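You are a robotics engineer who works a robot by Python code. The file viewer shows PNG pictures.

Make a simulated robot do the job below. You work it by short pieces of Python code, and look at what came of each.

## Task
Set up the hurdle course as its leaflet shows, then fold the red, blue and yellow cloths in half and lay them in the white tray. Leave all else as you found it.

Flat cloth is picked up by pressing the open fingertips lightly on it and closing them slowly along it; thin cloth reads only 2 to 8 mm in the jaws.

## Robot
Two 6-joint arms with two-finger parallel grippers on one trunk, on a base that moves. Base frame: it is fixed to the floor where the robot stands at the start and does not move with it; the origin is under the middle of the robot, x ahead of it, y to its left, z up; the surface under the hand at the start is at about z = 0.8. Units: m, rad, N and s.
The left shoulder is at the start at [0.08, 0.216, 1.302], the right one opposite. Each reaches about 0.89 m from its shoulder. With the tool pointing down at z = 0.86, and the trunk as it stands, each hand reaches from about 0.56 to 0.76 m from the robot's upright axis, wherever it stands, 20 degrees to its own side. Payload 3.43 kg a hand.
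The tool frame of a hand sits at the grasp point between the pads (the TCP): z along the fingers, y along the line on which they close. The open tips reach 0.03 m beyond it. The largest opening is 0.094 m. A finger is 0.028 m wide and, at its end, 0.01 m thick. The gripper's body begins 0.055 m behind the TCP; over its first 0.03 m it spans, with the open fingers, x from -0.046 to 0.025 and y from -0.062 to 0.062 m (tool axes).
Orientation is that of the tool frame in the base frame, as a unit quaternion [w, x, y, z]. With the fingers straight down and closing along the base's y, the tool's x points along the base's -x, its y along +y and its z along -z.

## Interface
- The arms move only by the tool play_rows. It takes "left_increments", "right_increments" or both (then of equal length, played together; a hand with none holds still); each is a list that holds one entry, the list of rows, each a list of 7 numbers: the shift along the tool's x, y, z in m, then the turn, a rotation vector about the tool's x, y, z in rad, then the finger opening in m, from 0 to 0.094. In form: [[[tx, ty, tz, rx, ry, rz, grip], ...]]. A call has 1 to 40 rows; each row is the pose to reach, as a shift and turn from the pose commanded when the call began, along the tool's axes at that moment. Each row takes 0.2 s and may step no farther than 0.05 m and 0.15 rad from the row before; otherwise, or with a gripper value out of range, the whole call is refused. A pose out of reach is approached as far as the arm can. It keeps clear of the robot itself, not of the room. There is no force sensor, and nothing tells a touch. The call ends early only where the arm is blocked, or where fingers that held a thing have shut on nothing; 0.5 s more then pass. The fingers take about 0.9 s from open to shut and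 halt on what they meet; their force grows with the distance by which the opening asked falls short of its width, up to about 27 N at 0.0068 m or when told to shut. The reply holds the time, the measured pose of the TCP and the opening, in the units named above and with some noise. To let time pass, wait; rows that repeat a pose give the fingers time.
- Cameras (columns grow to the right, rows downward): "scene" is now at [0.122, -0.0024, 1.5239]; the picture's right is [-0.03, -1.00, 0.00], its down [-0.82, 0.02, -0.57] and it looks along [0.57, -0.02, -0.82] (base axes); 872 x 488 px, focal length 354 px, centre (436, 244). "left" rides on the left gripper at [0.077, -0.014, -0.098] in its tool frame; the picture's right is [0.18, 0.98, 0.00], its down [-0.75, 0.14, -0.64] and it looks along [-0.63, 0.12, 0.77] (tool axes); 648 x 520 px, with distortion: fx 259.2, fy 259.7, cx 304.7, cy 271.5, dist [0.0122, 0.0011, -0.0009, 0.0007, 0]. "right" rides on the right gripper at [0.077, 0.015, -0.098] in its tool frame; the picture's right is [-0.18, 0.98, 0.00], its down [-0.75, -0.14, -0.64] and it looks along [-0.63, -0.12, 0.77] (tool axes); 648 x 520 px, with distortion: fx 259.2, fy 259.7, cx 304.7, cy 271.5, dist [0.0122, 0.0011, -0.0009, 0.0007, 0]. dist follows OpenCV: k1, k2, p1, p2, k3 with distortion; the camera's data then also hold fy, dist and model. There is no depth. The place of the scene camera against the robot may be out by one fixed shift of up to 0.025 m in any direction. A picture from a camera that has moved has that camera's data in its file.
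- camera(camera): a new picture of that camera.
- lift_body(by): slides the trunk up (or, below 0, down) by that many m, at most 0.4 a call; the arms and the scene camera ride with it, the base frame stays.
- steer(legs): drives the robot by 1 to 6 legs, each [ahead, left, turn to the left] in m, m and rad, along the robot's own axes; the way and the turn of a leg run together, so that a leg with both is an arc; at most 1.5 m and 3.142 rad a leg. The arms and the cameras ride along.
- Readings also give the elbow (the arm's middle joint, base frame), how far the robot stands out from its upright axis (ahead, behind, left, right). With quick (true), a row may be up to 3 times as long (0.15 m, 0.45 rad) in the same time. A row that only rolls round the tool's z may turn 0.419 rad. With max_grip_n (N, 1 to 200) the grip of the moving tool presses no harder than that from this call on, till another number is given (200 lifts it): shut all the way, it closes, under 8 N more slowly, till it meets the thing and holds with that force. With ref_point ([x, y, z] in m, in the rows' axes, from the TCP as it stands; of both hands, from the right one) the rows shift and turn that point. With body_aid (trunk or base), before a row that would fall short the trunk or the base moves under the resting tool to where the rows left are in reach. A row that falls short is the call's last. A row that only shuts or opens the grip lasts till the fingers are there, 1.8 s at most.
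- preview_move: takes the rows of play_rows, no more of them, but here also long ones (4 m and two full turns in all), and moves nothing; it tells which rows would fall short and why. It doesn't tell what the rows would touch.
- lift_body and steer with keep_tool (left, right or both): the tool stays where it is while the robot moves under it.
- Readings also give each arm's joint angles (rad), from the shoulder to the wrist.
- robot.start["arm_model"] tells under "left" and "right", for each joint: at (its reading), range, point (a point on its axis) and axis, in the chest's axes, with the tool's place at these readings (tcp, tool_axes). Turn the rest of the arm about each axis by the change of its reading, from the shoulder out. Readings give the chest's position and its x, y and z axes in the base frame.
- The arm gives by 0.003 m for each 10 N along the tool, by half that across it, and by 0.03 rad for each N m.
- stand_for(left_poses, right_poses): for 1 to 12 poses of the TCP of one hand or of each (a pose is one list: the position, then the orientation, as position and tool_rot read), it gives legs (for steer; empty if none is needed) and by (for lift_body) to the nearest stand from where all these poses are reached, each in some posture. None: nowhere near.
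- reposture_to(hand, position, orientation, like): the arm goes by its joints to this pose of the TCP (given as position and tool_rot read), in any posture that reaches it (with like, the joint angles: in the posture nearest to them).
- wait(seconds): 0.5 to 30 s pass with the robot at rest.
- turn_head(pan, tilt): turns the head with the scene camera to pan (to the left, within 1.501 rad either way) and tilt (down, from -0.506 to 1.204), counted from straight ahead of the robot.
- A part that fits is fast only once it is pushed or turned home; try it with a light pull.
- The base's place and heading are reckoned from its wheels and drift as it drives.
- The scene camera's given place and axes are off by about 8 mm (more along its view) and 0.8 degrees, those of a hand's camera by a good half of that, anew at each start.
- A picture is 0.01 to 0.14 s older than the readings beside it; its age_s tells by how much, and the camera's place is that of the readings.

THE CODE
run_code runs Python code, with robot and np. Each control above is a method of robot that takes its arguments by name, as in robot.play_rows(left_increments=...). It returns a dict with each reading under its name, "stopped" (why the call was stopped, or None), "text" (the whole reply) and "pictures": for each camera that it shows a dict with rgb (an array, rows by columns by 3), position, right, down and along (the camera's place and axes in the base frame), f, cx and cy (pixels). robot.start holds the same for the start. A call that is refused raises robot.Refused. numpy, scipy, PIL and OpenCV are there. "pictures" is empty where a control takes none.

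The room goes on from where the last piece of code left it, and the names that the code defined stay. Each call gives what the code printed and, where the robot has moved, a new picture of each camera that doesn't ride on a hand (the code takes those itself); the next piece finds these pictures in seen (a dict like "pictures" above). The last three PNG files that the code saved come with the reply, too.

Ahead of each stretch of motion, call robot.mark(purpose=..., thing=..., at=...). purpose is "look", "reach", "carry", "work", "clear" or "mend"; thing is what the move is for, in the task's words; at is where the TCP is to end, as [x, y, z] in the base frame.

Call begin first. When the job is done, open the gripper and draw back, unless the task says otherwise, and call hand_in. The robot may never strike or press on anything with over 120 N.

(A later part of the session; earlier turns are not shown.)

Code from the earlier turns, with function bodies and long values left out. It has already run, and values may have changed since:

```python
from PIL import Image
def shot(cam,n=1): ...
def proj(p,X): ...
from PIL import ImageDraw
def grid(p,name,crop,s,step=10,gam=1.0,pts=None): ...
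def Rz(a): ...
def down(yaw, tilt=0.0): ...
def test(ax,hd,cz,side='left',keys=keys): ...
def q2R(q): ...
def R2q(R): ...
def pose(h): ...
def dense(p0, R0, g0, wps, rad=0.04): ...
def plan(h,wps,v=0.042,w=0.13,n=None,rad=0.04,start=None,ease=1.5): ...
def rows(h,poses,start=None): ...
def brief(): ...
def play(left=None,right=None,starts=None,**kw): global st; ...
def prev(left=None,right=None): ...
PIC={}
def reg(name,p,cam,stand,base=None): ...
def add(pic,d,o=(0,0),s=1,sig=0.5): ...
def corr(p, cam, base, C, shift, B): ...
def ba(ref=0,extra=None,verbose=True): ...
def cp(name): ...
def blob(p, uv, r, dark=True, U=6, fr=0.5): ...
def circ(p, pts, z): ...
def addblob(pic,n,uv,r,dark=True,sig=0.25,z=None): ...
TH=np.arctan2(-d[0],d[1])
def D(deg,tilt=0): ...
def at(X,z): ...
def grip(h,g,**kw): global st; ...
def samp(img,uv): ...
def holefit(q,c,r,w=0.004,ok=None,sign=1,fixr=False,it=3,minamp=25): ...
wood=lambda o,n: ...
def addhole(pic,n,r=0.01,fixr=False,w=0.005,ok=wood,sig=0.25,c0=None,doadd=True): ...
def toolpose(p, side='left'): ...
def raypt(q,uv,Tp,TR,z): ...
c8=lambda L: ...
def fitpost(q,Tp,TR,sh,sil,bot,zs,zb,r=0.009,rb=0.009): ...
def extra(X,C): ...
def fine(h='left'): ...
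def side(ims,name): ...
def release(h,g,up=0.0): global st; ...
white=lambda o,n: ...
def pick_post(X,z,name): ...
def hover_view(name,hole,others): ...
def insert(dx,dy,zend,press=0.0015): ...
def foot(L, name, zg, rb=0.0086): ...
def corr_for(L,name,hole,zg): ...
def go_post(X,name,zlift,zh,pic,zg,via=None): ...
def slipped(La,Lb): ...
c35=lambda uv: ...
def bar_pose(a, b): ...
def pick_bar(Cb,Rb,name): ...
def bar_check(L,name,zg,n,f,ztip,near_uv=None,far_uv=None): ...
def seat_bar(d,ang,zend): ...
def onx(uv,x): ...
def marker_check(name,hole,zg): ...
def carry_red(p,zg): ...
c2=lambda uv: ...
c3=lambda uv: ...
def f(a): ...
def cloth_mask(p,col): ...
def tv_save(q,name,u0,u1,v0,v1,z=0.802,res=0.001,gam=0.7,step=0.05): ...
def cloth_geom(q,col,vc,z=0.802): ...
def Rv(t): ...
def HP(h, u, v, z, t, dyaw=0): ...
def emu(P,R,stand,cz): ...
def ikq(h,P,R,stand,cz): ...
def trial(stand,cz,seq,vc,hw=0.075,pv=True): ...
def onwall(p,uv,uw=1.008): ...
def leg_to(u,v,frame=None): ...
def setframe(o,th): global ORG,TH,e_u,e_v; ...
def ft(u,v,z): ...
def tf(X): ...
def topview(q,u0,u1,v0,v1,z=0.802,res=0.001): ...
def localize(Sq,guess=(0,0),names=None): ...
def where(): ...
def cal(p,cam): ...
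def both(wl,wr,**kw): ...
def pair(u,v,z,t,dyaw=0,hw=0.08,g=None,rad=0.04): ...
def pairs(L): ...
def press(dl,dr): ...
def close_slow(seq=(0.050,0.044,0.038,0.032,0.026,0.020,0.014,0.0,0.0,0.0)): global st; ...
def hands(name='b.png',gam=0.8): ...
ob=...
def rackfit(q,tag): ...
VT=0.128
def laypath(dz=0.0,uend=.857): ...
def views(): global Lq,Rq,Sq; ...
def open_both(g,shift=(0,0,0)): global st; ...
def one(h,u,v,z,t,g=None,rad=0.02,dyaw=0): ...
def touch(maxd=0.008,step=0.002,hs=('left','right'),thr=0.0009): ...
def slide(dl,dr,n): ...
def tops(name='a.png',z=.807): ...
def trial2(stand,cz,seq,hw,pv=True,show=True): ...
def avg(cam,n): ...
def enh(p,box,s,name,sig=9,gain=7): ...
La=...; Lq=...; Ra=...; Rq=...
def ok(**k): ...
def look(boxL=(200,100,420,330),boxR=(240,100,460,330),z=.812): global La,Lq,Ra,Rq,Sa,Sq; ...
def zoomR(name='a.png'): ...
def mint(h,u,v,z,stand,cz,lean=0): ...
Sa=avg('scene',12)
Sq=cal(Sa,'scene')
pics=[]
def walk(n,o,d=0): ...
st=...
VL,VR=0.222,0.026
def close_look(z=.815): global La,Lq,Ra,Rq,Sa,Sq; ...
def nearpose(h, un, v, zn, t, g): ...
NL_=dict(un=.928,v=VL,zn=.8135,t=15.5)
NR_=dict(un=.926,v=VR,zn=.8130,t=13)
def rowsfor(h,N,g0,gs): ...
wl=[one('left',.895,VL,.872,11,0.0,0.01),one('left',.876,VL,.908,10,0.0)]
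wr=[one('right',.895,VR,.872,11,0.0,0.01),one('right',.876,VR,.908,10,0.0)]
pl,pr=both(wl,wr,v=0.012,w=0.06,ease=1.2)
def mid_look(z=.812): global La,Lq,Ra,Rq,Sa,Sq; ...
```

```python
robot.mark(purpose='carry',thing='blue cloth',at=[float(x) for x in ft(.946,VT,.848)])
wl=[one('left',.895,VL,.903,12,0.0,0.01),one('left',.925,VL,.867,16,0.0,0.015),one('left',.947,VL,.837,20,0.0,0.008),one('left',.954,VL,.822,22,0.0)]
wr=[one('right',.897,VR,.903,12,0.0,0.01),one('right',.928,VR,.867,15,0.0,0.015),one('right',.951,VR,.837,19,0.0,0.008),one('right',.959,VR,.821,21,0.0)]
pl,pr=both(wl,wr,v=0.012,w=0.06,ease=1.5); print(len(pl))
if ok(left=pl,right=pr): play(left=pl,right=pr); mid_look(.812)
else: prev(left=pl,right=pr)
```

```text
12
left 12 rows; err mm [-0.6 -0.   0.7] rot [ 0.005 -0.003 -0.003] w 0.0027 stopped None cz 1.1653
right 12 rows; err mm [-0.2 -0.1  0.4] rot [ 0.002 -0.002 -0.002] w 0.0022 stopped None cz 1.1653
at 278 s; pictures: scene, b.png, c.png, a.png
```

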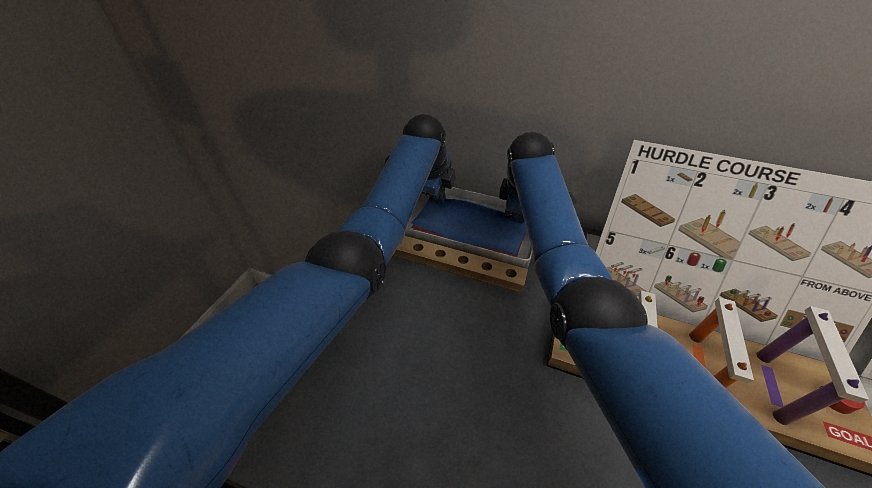

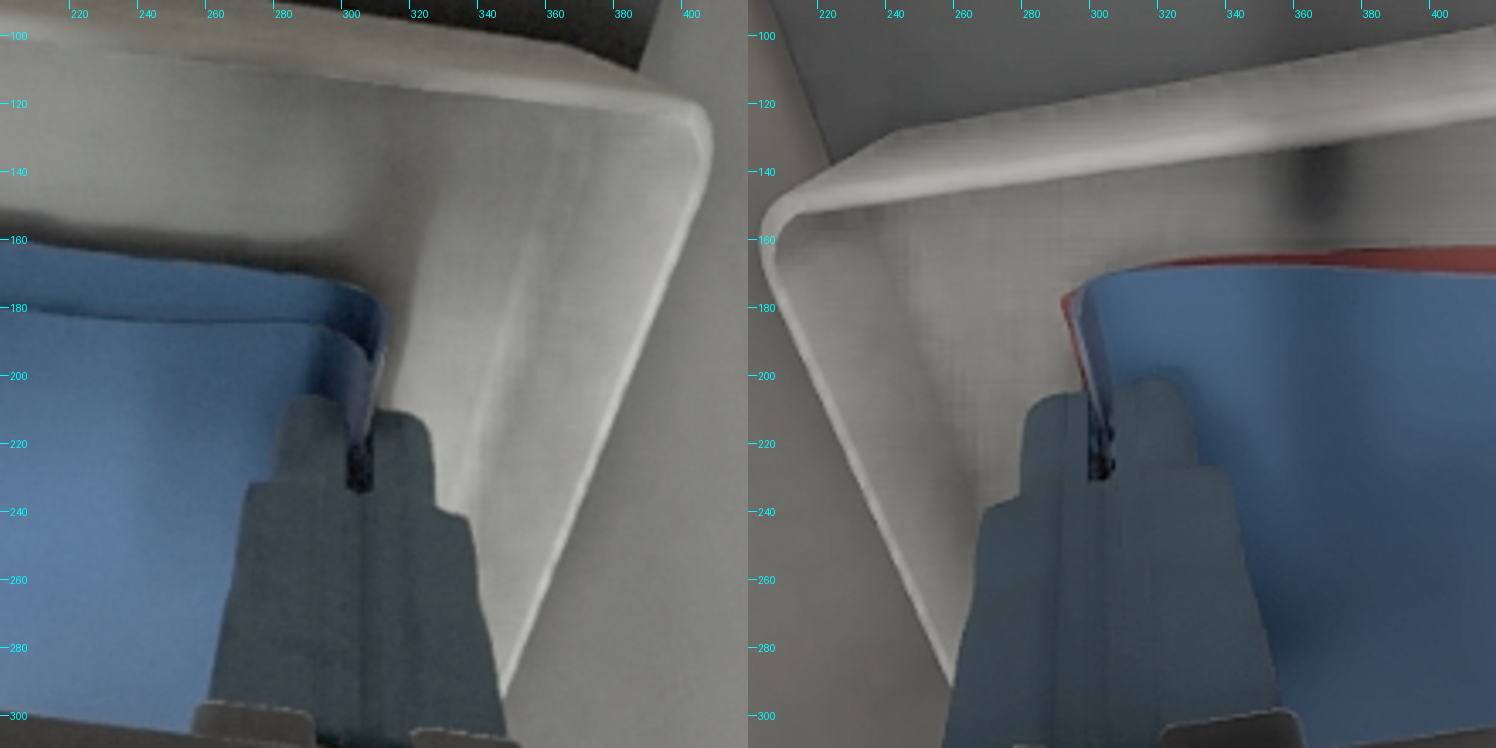

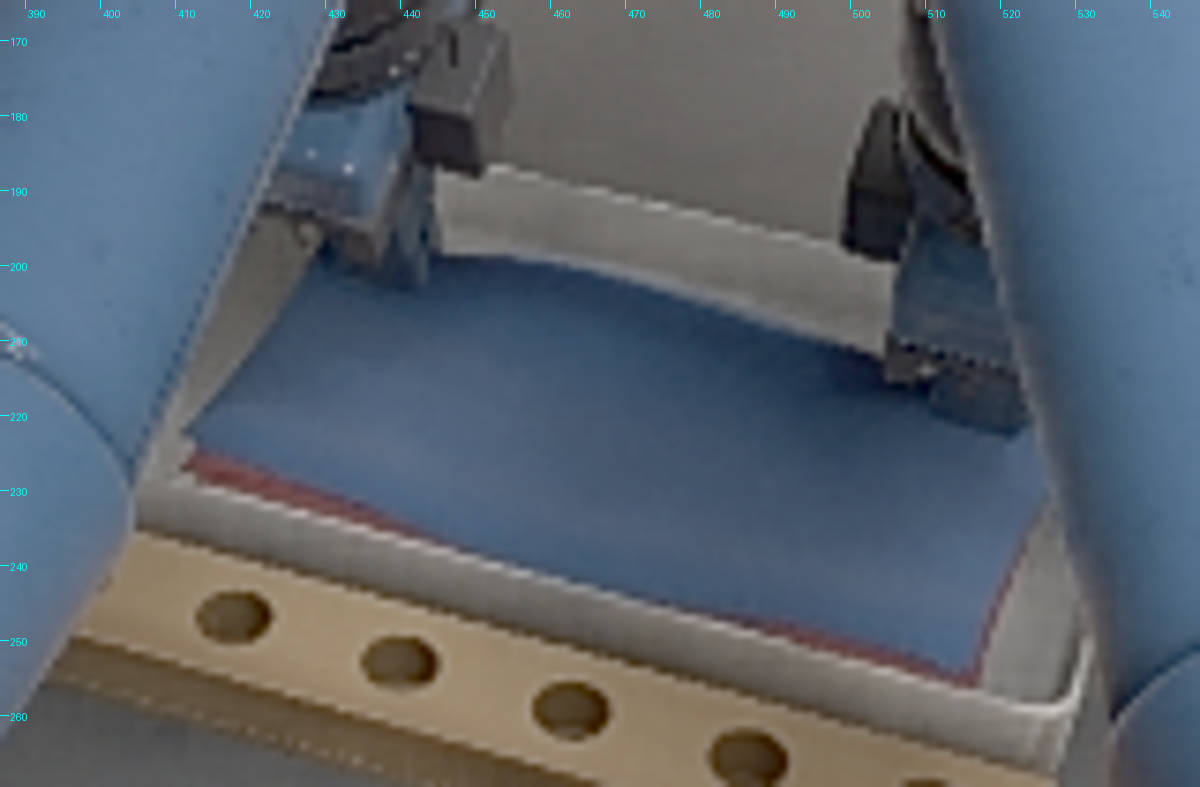

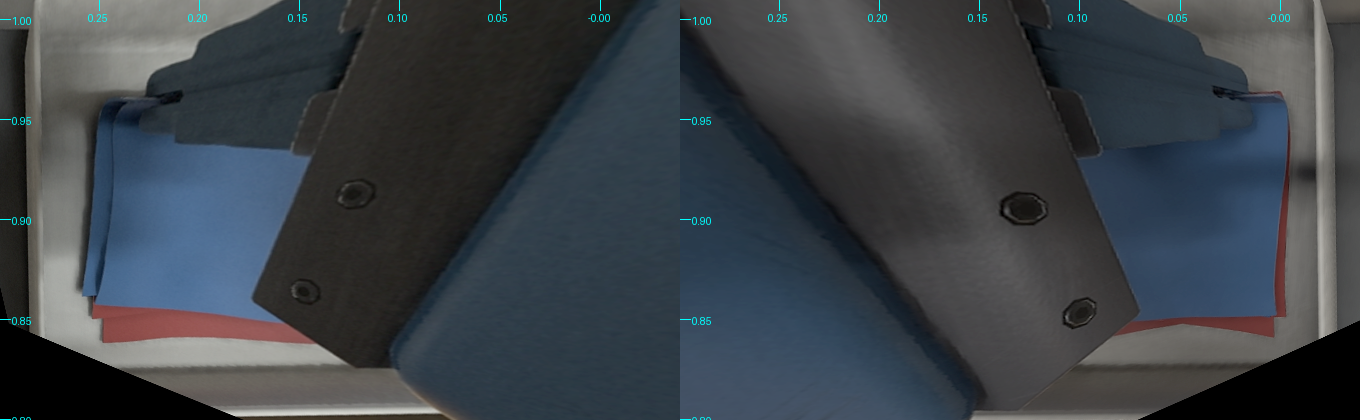

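```python
robot.mark(purpose='clear',thing='blue cloth',at=[float(x) for x in ft(.88,VT,.95)])
open_both(0.014,shift=(0.003,0,0.002))
wl=[one('left',.963,VL,.827,24,0.014,0.003),one('left',.958,VL,.85,23,0.016,0.01),one('left',.90,VL,.925,16,0.046)]
wr=[one('right',.966,VR,.827,23,0.014,0.003),one('right',.960,VR,.85,22,0.016,0.01),one('right',.90,VR,.925,16,0.046)]
pl,pr=both(wl,wr,v=0.018,w=0.06,ease=2.5); print(len(pl))
if ok(left=pl,right=pr): play(left=pl,right=pr); mid_look(.812)
else: prev(left=pl,right=pr)
```

```text
opened 0.0136 0.0141 None
10
left 10 rows; err mm [ 0.1 -0.1  0.4] rot [-0.001 -0.    -0.001] w 0.0449 stopped None cz 1.1653
right 10 rows; err mm [0.4 0.6 0.4] rot [ 0.    -0.002  0.   ] w 0.0452 stopped None cz 1.1653
at 281 s; pictures: scene, b.png, c.png, a.png
```

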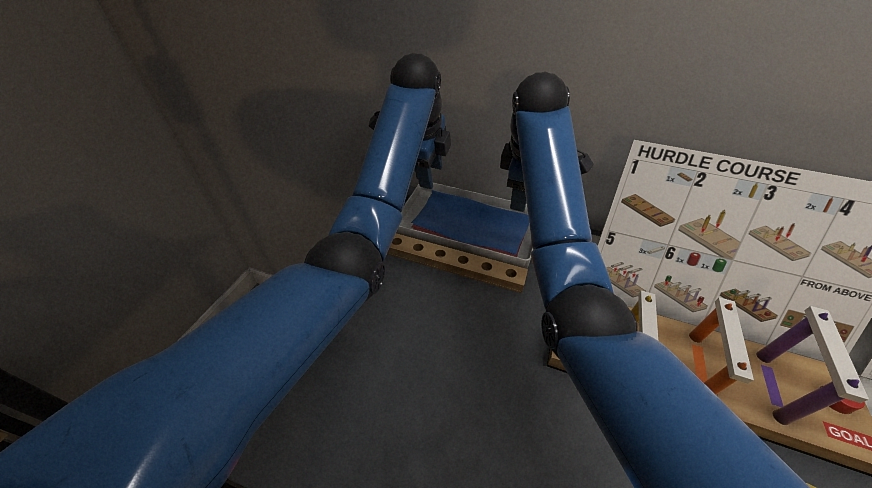

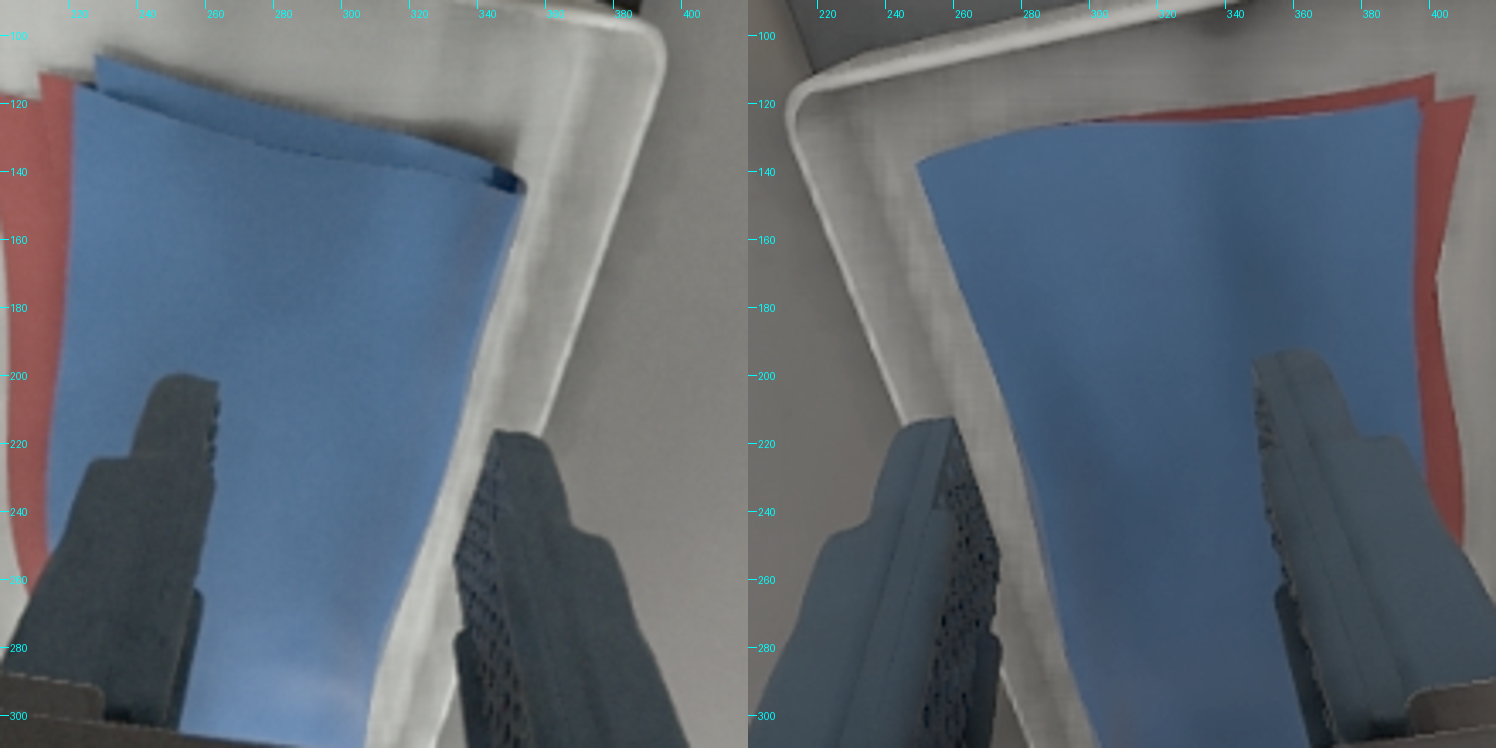

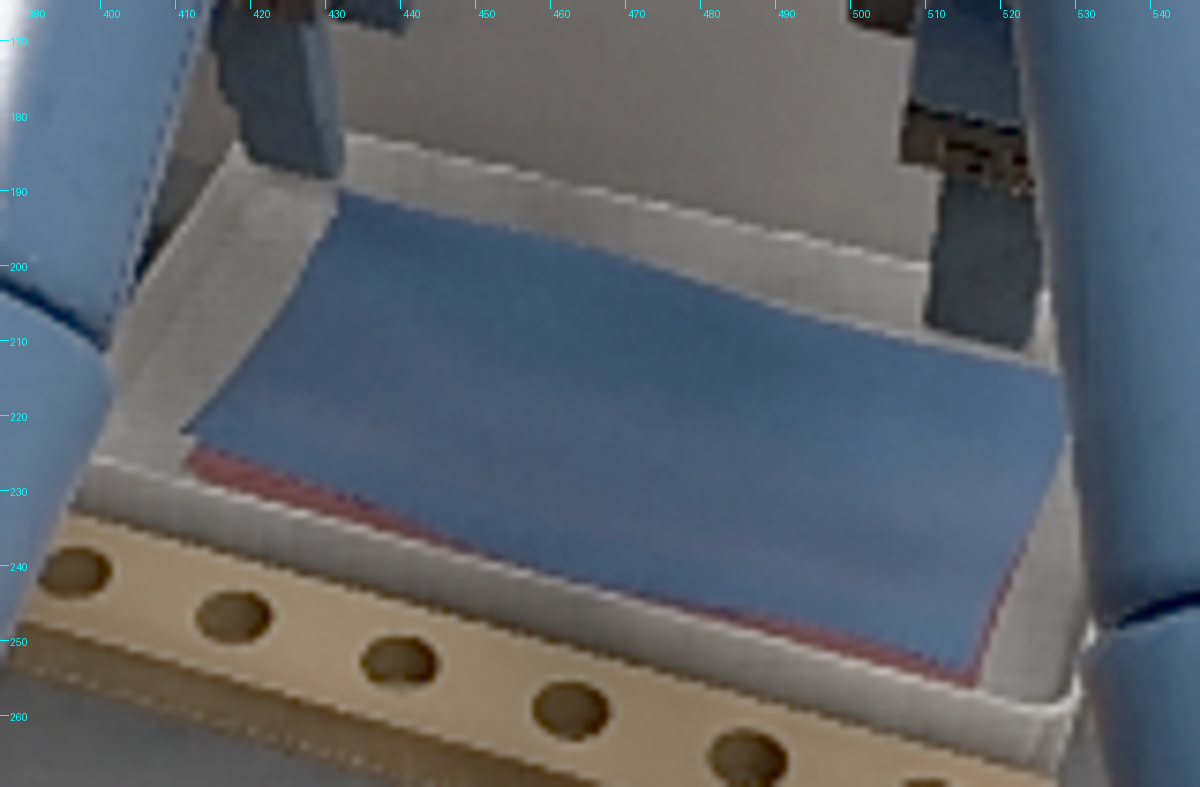

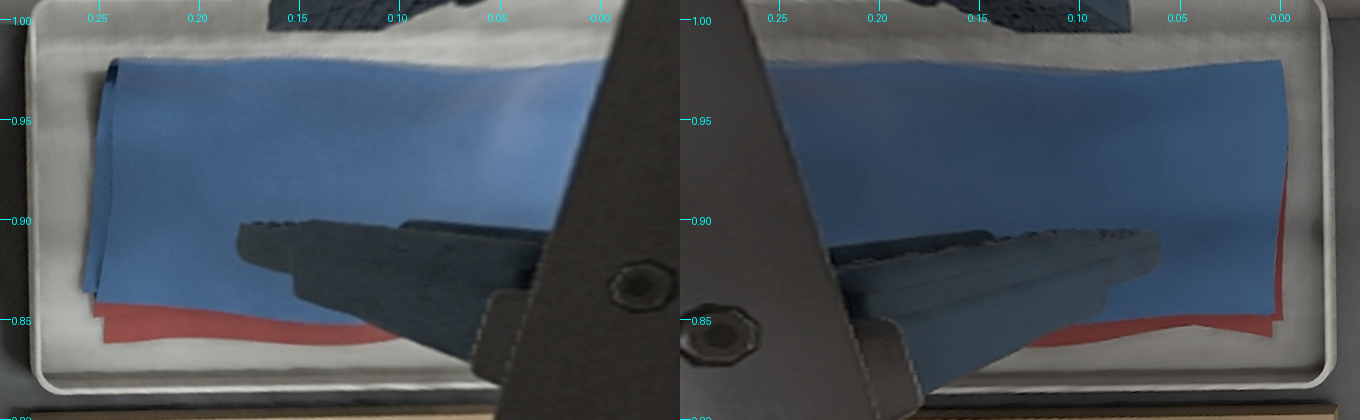

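```python
side([grid(ob[0][0],None,(150,40,480,340),2.2,20,0.6),grid(ob[1][0],None,(150,40,480,340),2.2,20,0.6)],'a.png')
for o in ob: print(tf(o[0]['position']).round(3), o[1:])
sc=[(n,p) for n,p in pics if p['rgb'].shape[1]==872]
print([n for n,p in sc])
W_=436;H_=244; cols=4; rows_=(len(sc)+cols-1)//cols
I=Image.new('RGB',(cols*W_,rows_*H_)); d=ImageDraw.Draw(I)
for i,(n,p) in enumerate(sc):
    I.paste(Image.fromarray((255*(p['rgb']/255.)**.6).astype(np.uint8)).resize((W_,H_)),((i%cols)*W_,(i//cols)*H_)); d.text(((i%cols)*W_+2,(i//cols)*H_+2),n,fill=(255,255,0))
I.save('b.png')
```

```text
[0.474 0.307 1.078] ((234, 255),)
[ 0.478 -0.006  1.071] ((374, 249),)
['seen.scene', 'S0', 'cams.S', 'Sa', 'P', 'P2', 'P3', 'S1', 'P3a', 'PIC.S0.p', 'PIC.S1.p', 'PIC.S2.p', 'PIC.S4.p', 'S2', 'S4', 'qs', 'q2', 'Sx', 'Sq', 'start.pictures.scene']
at 281 s; pictures: a.png, b.png
```

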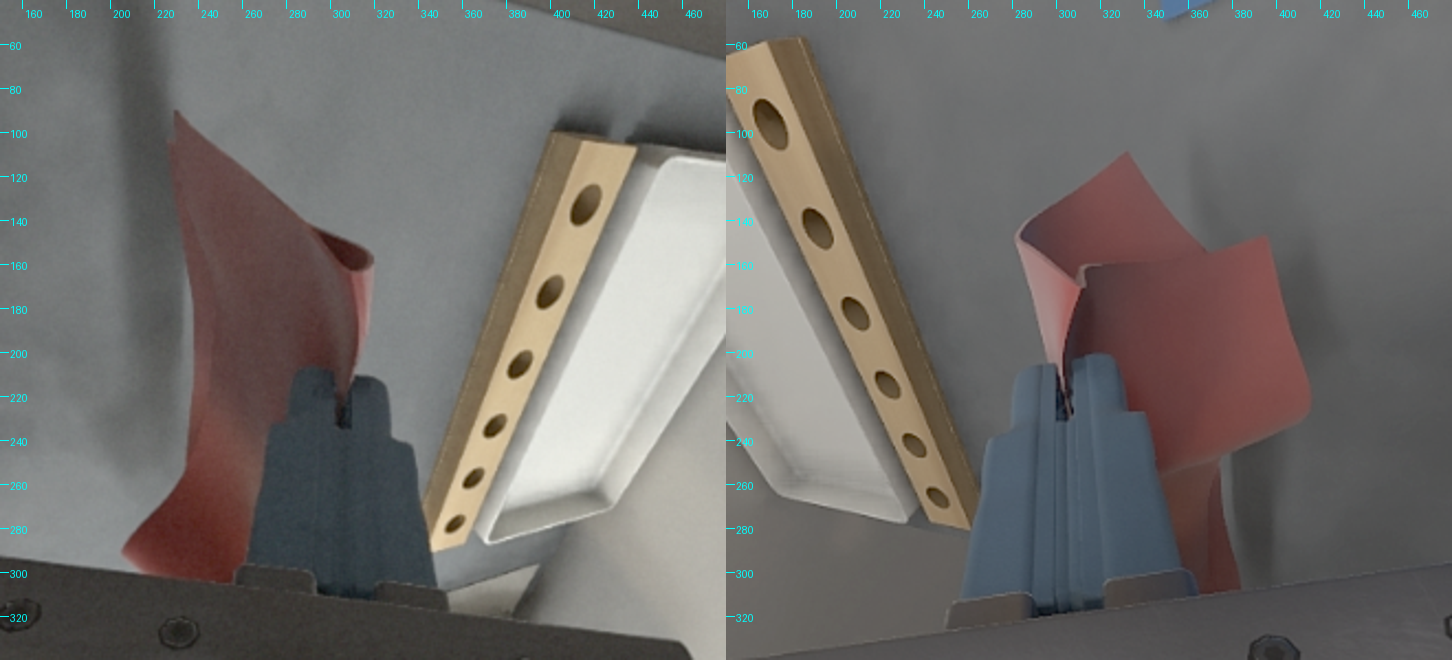

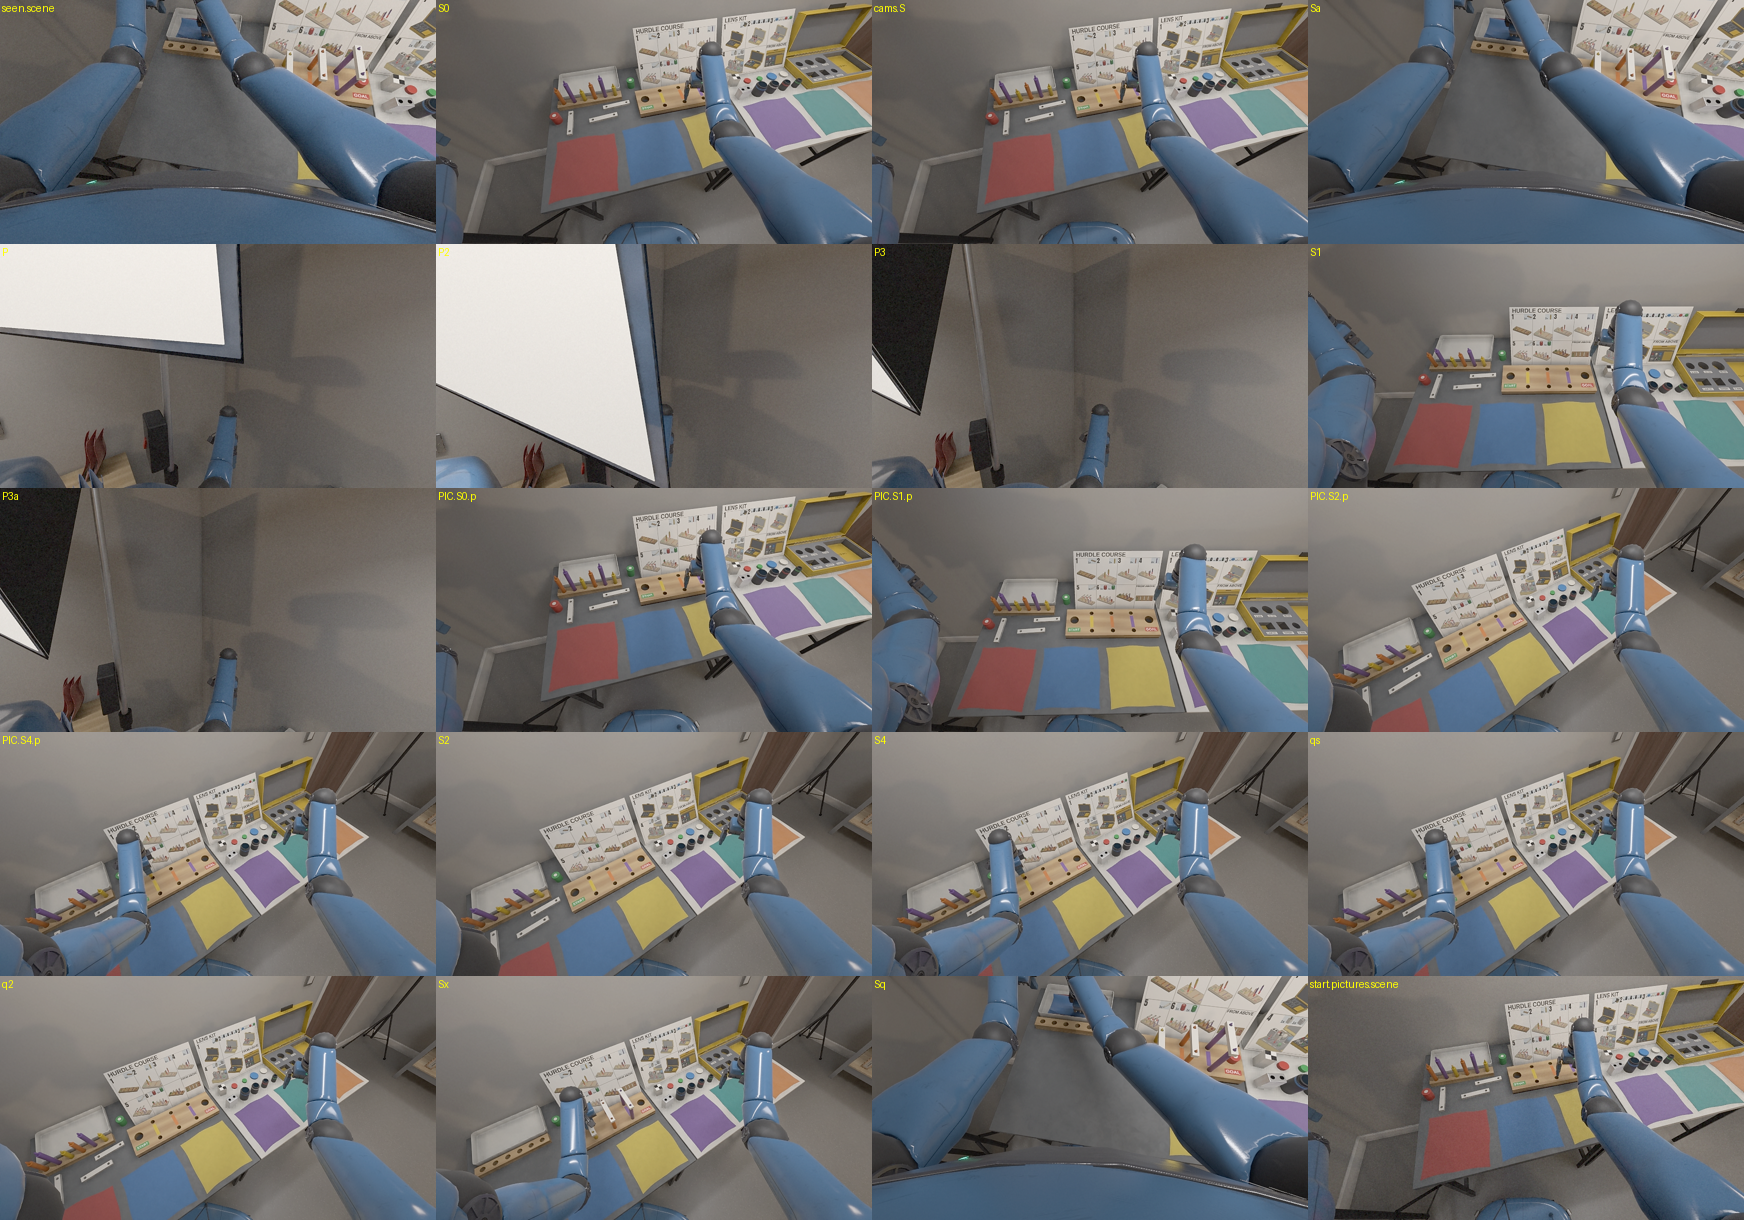

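```python
b=st['robot x, y, heading']; stand=(*tf([b[0],b[1],0])[:2], np.degrees(b[2]-TH)); print(stand, 'start axis',tf([0,0,0]),np.degrees(-TH))
print([ (j['at'],j['range']) for j in robot.start['arm_model']['left']['joints']] if 'joints' in robot.start['arm_model']['left'] else robot.start['arm_model']['left'])
YL=(0.454,-0.315); YR=(0.461,-0.516)
def feas(s,cz,show=False):
    out={};el=[]
    for h,Y in(('left',YL),('right',YR)):
        ps=[]
        for (du,z,t) in ((0,.86,5),(0,.799,0),(0.0,.88,10),(0.0,.955,18)):
            P_,R_=HP(h,Y[0]+du,Y[1],z,t); q,e,E=ikq(h,P_,R_,s,cz); el.append((h[0],q.tolist(),E.tolist()))
            ps.append((*emu(P_,R_,s,cz),0.046))
        out[h]=ps
    if show:
        for e in el: print('   ',e)
    return ok(left=out['left']),ok(right=out['right']),min(e[2][2] for e in el)
for cz in (1.25,1.30):
  for s in ((0.06,-0.30),(0.03,-0.30),(0.0,-0.30),(0.03,-0.36),(0.0,-0.36),(-0.03,-0.36),(0.0,-0.24)):
    print(cz,s,feas((*s,stand[2]),cz))
```

```text
(np.float64(0.16682260929037213), np.float64(-0.05270913798185056), np.float64(8.855839666155346)) start axis [ 0.0022 -0.0037  0.    ] -12.114415635632783
{'at': [0.98541, 0.91787, 0.0, 1.02084, -0.00017, -1.93924, -0.98541], 'range': [[-1.8675, 1.8675], [-1.15192, 2.16421], [0.0, 0.0], [0.03491, 2.56563], [-2.86234, 2.86234], [-2.00713, 2.00713], [-3.00197, 3.00197]], 'point': [[0.0796, 0.2154, 0.1021], [0.0796, 0.2155, 0.0003], [0.1274, 0.2875, -0.0658], [0.2512, 0.4742, -0.1905], [0.3109, 0.5643, -0.1884], [0.4222, 0.7322, -0.1107], [0.4222, 0.7322, -0.1807]], 'axis': [[-0.0003, -0.0001, 1.0], [0.8335, -0.5525, 0.0002], [0.0, 0.0, 0.0], [0.8335, -0.5525, 0.0002], [-0.5154, -0.7777, -0.3599], [0.8335, -0.5525, 0.0], [0.0002, 0.0002, 1.0]], 'slides': [False, False, False, False, False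, False, False], 'tcp': [0.4222, 0.7322, -0.3157], 'tool_axes': [[-1.0, -0.0001, 0.0002], [-0.0001, 1.0, -0.0002], [-0.0002, -0.0002, -1.0]]}
1.25 (0.06, -0.3) (False, False, 0.89)
1.25 (0.03, -0.3) (False, False, 0.89)
1.25 (0.0, -0.3) (False, False, 0.89)
1.25 (0.03, -0.36) (False, False, 0.89)
1.25 (0.0, -0.36) (False, False, 0.89)
1.25 (-0.03, -0.36) (False, False, 0.89)
1.25 (0.0, -0.24) (False, False, 0.89)
1.3 (0.06, -0.3) (False, False, 0.94)
1.3 (0.03, -0.3) (False, False, 0.94)
1.3 (0.0, -0.3) (False, False, 0.94)
1.3 (0.03, -0.36) (False, False, 0.94)
1.3 (0.0, -0.36) (False, False, 0.94)
1.3 (-0.03, -0.36) (False, False, 0.94)
1.3 (0.0, -0.24) (False, False, 0.94)
at 281 s; pictures: scene
```

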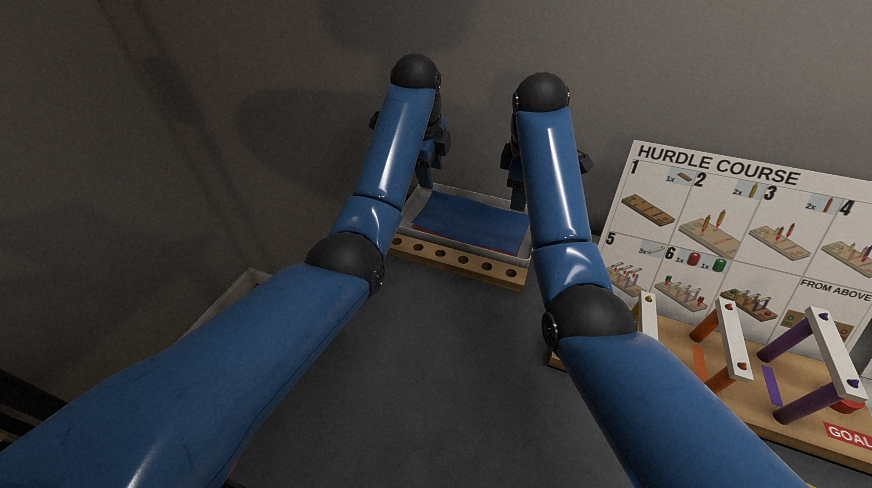

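```python
s=(0.0,-0.36,stand[2])
print(feas(s,1.30,True))
out={}
for h,Y in(('left',YL),('right',YR)):
    out[h]=[(*emu(*HP(h,Y[0],Y[1],z,t),s,1.30),0.046) for z,t in ((.86,5),(.799,0),(.88,10),(.955,18))]
prev(**out)
```

```text
('l', [-0.59, 0.27, 0.0, 1.82, -0.04, -1.99, -1.15], [0.17, -0.19, 0.96])
    ('l', [-0.57, 0.28, 0.0, 1.64, 0.0, -1.91, -1.16], [0.17, -0.19, 0.96])
    ('l', [-0.61, 0.24, 0.0, 1.92, -0.08, -1.99, -1.16], [0.16, -0.19, 0.96])
    ('l', [-0.65, 0.24, 0.0, 2.11, -0.17, -1.99, -1.18], [0.15, -0.19, 0.96])
    ('r', [0.02, -0.01, 0.0, 2.15, -0.01, -1.99, -1.44], [0.14, -0.56, 0.94])
    ('r', [0.03, 0.03, 0.0, 1.96, -0.0, -1.99, -1.44], [0.16, -0.56, 0.94])
    ('r', [0.01, -0.03, 0.0, 2.24, -0.03, -1.99, -1.44], [0.14, -0.56, 0.94])
    ('r', [-0.0, -0.05, 0.0, 2.44, -0.06, -1.99, -1.45], [0.13, -0.56, 0.94])
(False, False, 0.94)
left hand would fall short: row 1, 2, 3, 4 (row 1: joint 5 at its end (1 is at the shoulder); short by 0.273 m and 0.122 rad; the last pose is in reach with the trunk moved by 0.05 m; with body_aid the robot looks for a place from which the rows are in reach)
right hand would fall short: row 1, 2, 3, 4 (row 1: joint 5 at its end (1 is at the shoulder); short by 0.336 m and 0.175 rad; the last pose is in reach with the trunk moved by 0.1 m; with body_aid the robot looks for a place from which the rows are in reach)
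at 281 s; pictures: scene
```

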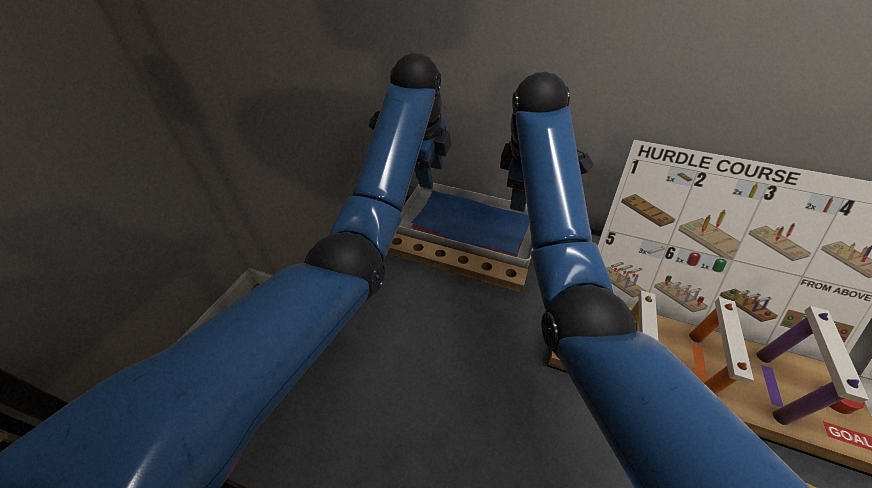

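```python
seen_b=set()
for k,v in PIC.items():
    for kk,vv in v.items():
        if kk!='p' and np.ndim(vv)==1 and len(vv)==3:
            seen_b.add((kk,tuple(tf([vv[0],vv[1],0])[:2].round(2)),round(float(np.degrees(vv[2]-TH)))))
print(sorted(seen_b))
def mt(h,Y,z,s,cz):
    for t in range(0,62,2):
        q,e,E=ikq(h,*HP(h,Y[0],Y[1],z,t),s,cz)
        if e<0.0006 and q[5]>-1.96 and q[3]<2.5: return t
for cz in (1.25,1.30,1.35,1.40):
  for s in ((0.0,-0.30),(0.0,-0.24),(-0.04,-0.30),(-0.08,-0.30),(-0.04,-0.2)):
    s3=(*s,stand[2])
    print(cz,s,[[mt(h,Y,z,s3,cz) for z in (.80,.84,.90,.955)] for h,Y in(('left',YL),('right',YR))])
```

```text
[('base', (np.float64(0.0), np.float64(-0.0)), -12), ('base', (np.float64(0.11), np.float64(-0.19)), -45), ('base', (np.float64(0.11), np.float64(-0.19)), -12)]
1.25 (0.0, -0.3) [[8, 16, 28, 38], [12, 20, None, None]]
1.25 (0.0, -0.24) [[2, 14, 26, 36], [12, 20, None, None]]
1.25 (-0.04, -0.3) [[2, 12, 24, 34], [12, 18, 28, None]]
1.25 (-0.08, -0.3) [[0, 6, 20, 30], [10, 18, 28, 36]]
1.25 (-0.04, -0.2) [[0, 2, 20, 30], [12, 18, 30, 38]]
1.3 (0.0, -0.3) [[0, 4, 18, 30], [4, 10, 20, None]]
1.3 (0.0, -0.24) [[0, 0, 16, 28], [4, 10, 22, None]]
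1.3 (-0.04, -0.3) [[0, 0, 14, 26], [2, 10, 20, 30]]
1.3 (-0.08, -0.3) [[0, 0, 10, 22], [0, 8, 20, 28]]
1.3 (-0.04, -0.2) [[0, 0, 6, 20], [2, 10, 20, 30]]
1.35 (0.0, -0.3) [[0, 0, 8, 20], [0, 2, 12, 22]]
1.35 (0.0, -0.24) [[0, 0, 2, 18], [0, 2, 12, 22]]
1.35 (-0.04, -0.3) [[0, 0, 2, 16], [0, 0, 12, 22]]
1.35 (-0.08, -0.3) [[0, 0, 0, 10], [0, 0, 10, 20]]
1.35 (-0.04, -0.2) [[0, 0, 0, 6], [0, 0, 12, 22]]
1.4 (0.0, -0.3) [[0, 0, 0, 8], [0, 0, 4, 14]]
1.4 (0.0, -0.24) [[0, 0, 0, 4], [0, 0, 4, 14]]
1.4 (-0.04, -0.3) [[0, 0, 0, 4], [0, 0, 2, 12]]
1.4 (-0.08, -0.3) [[0, 0, 0, 0], [0, 0, 0, 10]]
1.4 (-0.04, -0.2) [[0, 0, 0, 0], [0, 0, 2, 12]]
at 281 s; pictures: none, as the robot has not moved
```

```python
TRAY_STAND=stand
SY=(-0.02,-0.28)
print([[mt(h,Y,z,(*SY,stand[2]),1.325) for z in (.80,.84,.90,.955)] for h,Y in(('left',YL),('right',YR))])
robot.mark(purpose='reach',thing='yellow cloth',at=[float(x) for x in ft(.457,-.417,.83)])
st=robot.lift_body(by=1.323-st['chest position'][2]); where()
W=[pair(.80,.08,1.04,24,0,.10,g=.05,rad=0.05),pair(.72,0.0,.975,22,0,.10,g=.05)]
pl,pr=both(*pairs(W),v=0.036,w=0.1)
if st['stopped'] is None and ok(left=pl,right=pr):
    play(left=pl,right=pr)
    st=robot.steer(legs=[leg_to(*SY)]); where()
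    st=robot.turn_head(pan=-0.38,tilt=0.98)
    brief()
    Lq=cal(shot('left',4),'left'); Rq=cal(shot('right',4),'right'); Sq=cal(shot('scene',6),'scene')
    side([tv_save(q,None,.28,.72,-.62,-.18,z=.8015,res=0.0009) for q in (Lq,Rq,Sq)],'a.png')
else: prev(left=pl,right=pr)
```

```text
[[0, 0, 10, 22], [0, 6, 16, 26]]
axis [ 0.167 -0.053] heading 8.9 chest 1.3233 stopped None
right hand would fall short: row 6, 7, 8, 9 (row 6: joint 5 at its end (1 is at the shoulder); short by 0.033 m and 0.017 rad; the last pose is in reach with the trunk moved by 0.05 m; with body_aid the robot looks for a place from which the rows are in reach)
at 284 s; pictures: scene
```

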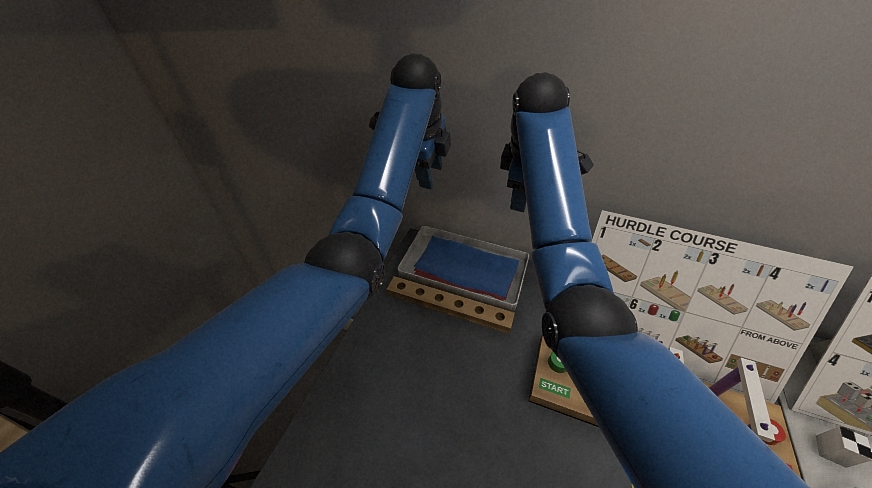

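```python
W=[pair(.81,.07,1.025,28,0,.10,g=.05,rad=0.05),pair(.73,0.0,.96,27,0,.10,g=.05)]
pl,pr=both(*pairs(W),v=0.036,w=0.1)
if ok(left=pl,right=pr):
    play(left=pl,right=pr)
    st=robot.steer(legs=[leg_to(*SY)]); where()
    st=robot.turn_head(pan=-0.38,tilt=0.98)
    brief()
    Lq=cal(shot('left',4),'left'); Rq=cal(shot('right',4),'right'); Sq=cal(shot('scene',6),'scene')
    side([tv_save(q,None,.28,.72,-.62,-.18,z=.8015,res=0.0009) for q in (Lq,Rq,Sq)],'a.png')
else: prev(left=pl,right=pr)
```

```text
left 9 rows; err mm [-0.8 -0.3  1.3] rot [0.004 0.001 0.001] w 0.051 stopped None cz 1.3234
right 9 rows; err mm [-0.9 -0.7  1.4] rot [-0.005 -0.     0.004] w 0.0489 stopped None cz 1.3234
axis [-0.018 -0.281] heading 9.1 chest 1.3234 stopped None
t 289.8 stopped None chest z 1.3234 base [0.0382, -0.2759, 0.371]
  left [ 0.5402 -0.0144  0.988 ] tf [ 0.5274 -0.1311  0.988 ] w 0.051 q [-0.34, 0.33, 0.0, 1.95, -0.087, -1.815, -1.429]
  right [ 0.5812 -0.2108  0.9884] tf [ 0.5263 -0.3318  0.9884] w 0.0489 q [-0.258, 0.229, 0.0, 2.103, -0.197, -1.892, -1.265]
at 290 s; pictures: scene, a.png
```

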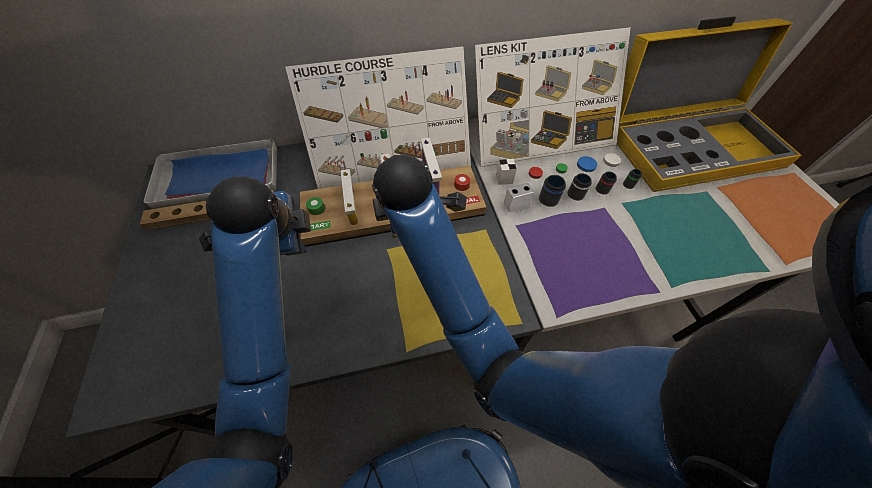

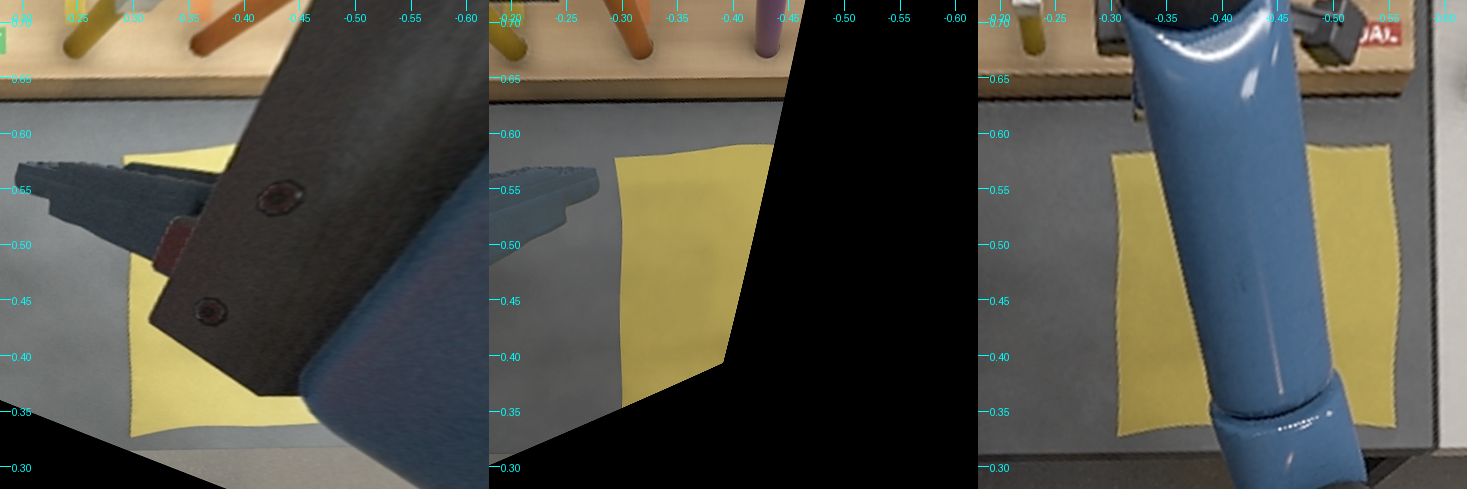

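```python
wl=[one('left',.48,-.27,.925,20,.046,0.04),one('left',.456,-.318,.855,9,.046)]
wr=[one('right',.485,-.475,.925,22,.046,0.04),one('right',.461,-.525,.855,9,.046)]
pl,pr=both(wl,wr,v=0.034,w=0.1)
if ok(left=pl,right=pr):
    play(left=pl,right=pr)
    Lq=cal(shot('left',5),'left'); Rq=cal(shot('right',5),'right'); Sq=cal(shot('scene',6),'scene')
    side([tv_save(Lq,None,.30,.62,-.44,-.26,z=.8015,res=0.0004,step=0.02),tv_save(Rq,None,.30,.62,-.58,-.40,z=.8015,res=0.0004,step=0.02),tv_save(Sq,None,.30,.62,-.58,-.26,z=.8015,res=0.0004,step=0.02)],'a.png')
else: prev(left=pl,right=pr)
```

```text
left 9 rows; err mm [ 0.8 -0.  -0.4] rot [ 0.003 -0.002  0.002] w 0.0449 stopped None cz 1.3234
right 9 rows; err mm [-0.8 -0.3 -0.2] rot [ 0.001 -0.005 -0.001] w 0.0459 stopped None cz 1.3234
at 293 s; pictures: scene, a.png
```

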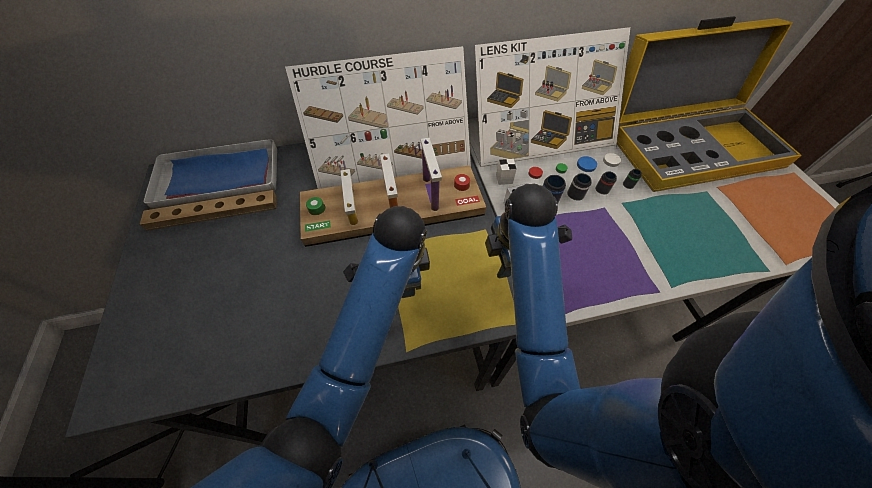

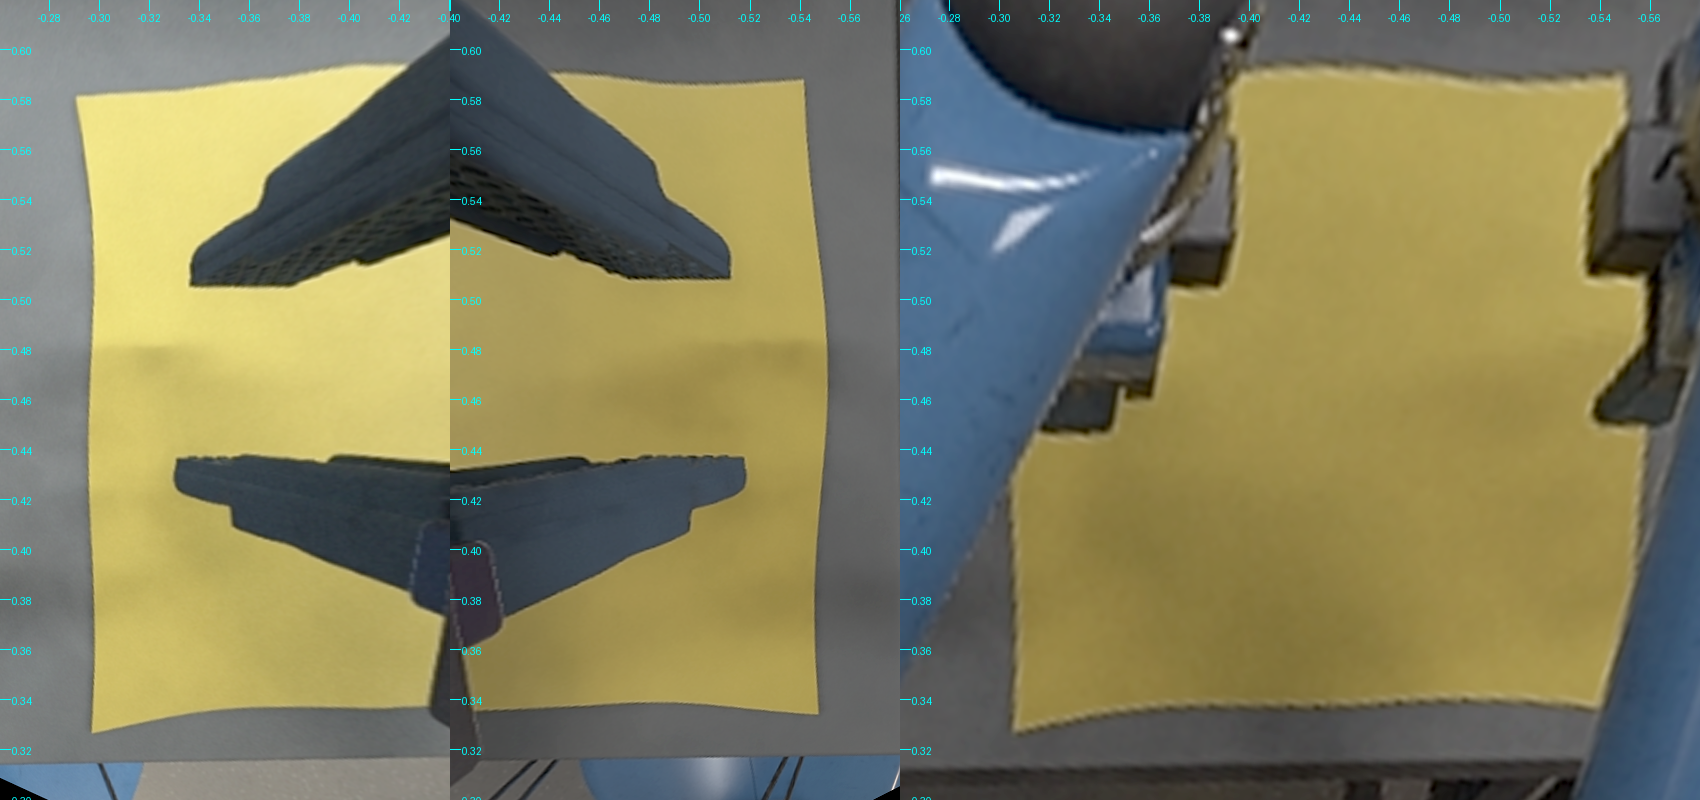

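```python
UY,VY,HY,DY=0.4583,-0.4235,0.1045,1.5
W=[pair(UY,VY,.825,1.5,DY,HY,g=.045,rad=0.008),pair(UY,VY,.806,0,DY,HY,g=.045)]
pl,pr=both(*pairs(W),v=0.016,w=0.06,ease=1)
e=pair(UY,VY,.7992,0,DY,HY,g=.045)
e0=pair(UY,VY,.802,0,DY,HY,g=.045)
pl+= [(e0[0][0],e0[0][1],.045),(e[0][0],e[0][1],.045)]; pr+=[(e0[1][0],e0[1][1],.045),(e[1][0],e[1][1],.045)]
if ok(left=pl,right=pr):
    play(left=pl,right=pr); brief()
    Lq=cal(shot('left',4),'left'); Rq=cal(shot('right',4),'right')
    side([tv_save(Lq,None,.30,.62,-.44,-.26,z=.8015,res=0.0004,step=0.02),tv_save(Rq,None,.30,.62,-.58,-.40,z=.8015,res=0.0004,step=0.02)],'a.png')
else: prev(left=pl,right=pr)
```

```text
left 7 rows; err mm [0.4 0.2 2.4] rot [-0.     0.003  0.001] w 0.0451 stopped None cz 1.3235
right 7 rows; err mm [0.3 0.5 2. ] rot [-0.002 -0.003  0.001] w 0.0444 stopped None cz 1.3235
t 294.9 stopped None chest z 1.3235 base [0.0382, -0.276, 0.371]
  left [ 0.5098 -0.213   0.8316] tf [ 0.456  -0.3189  0.8316] w 0.0451 q [-0.703, 0.442, 0.0, 1.321, 0.002, -1.766, -0.998]
  right [ 0.5589 -0.4158  0.8312] tf [ 0.4614 -0.5275  0.8312] w 0.0444 q [0.279, 0.068, 0.0, 1.843, -0.003, -1.911, -1.721]
at 295 s; pictures: scene, a.png
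```

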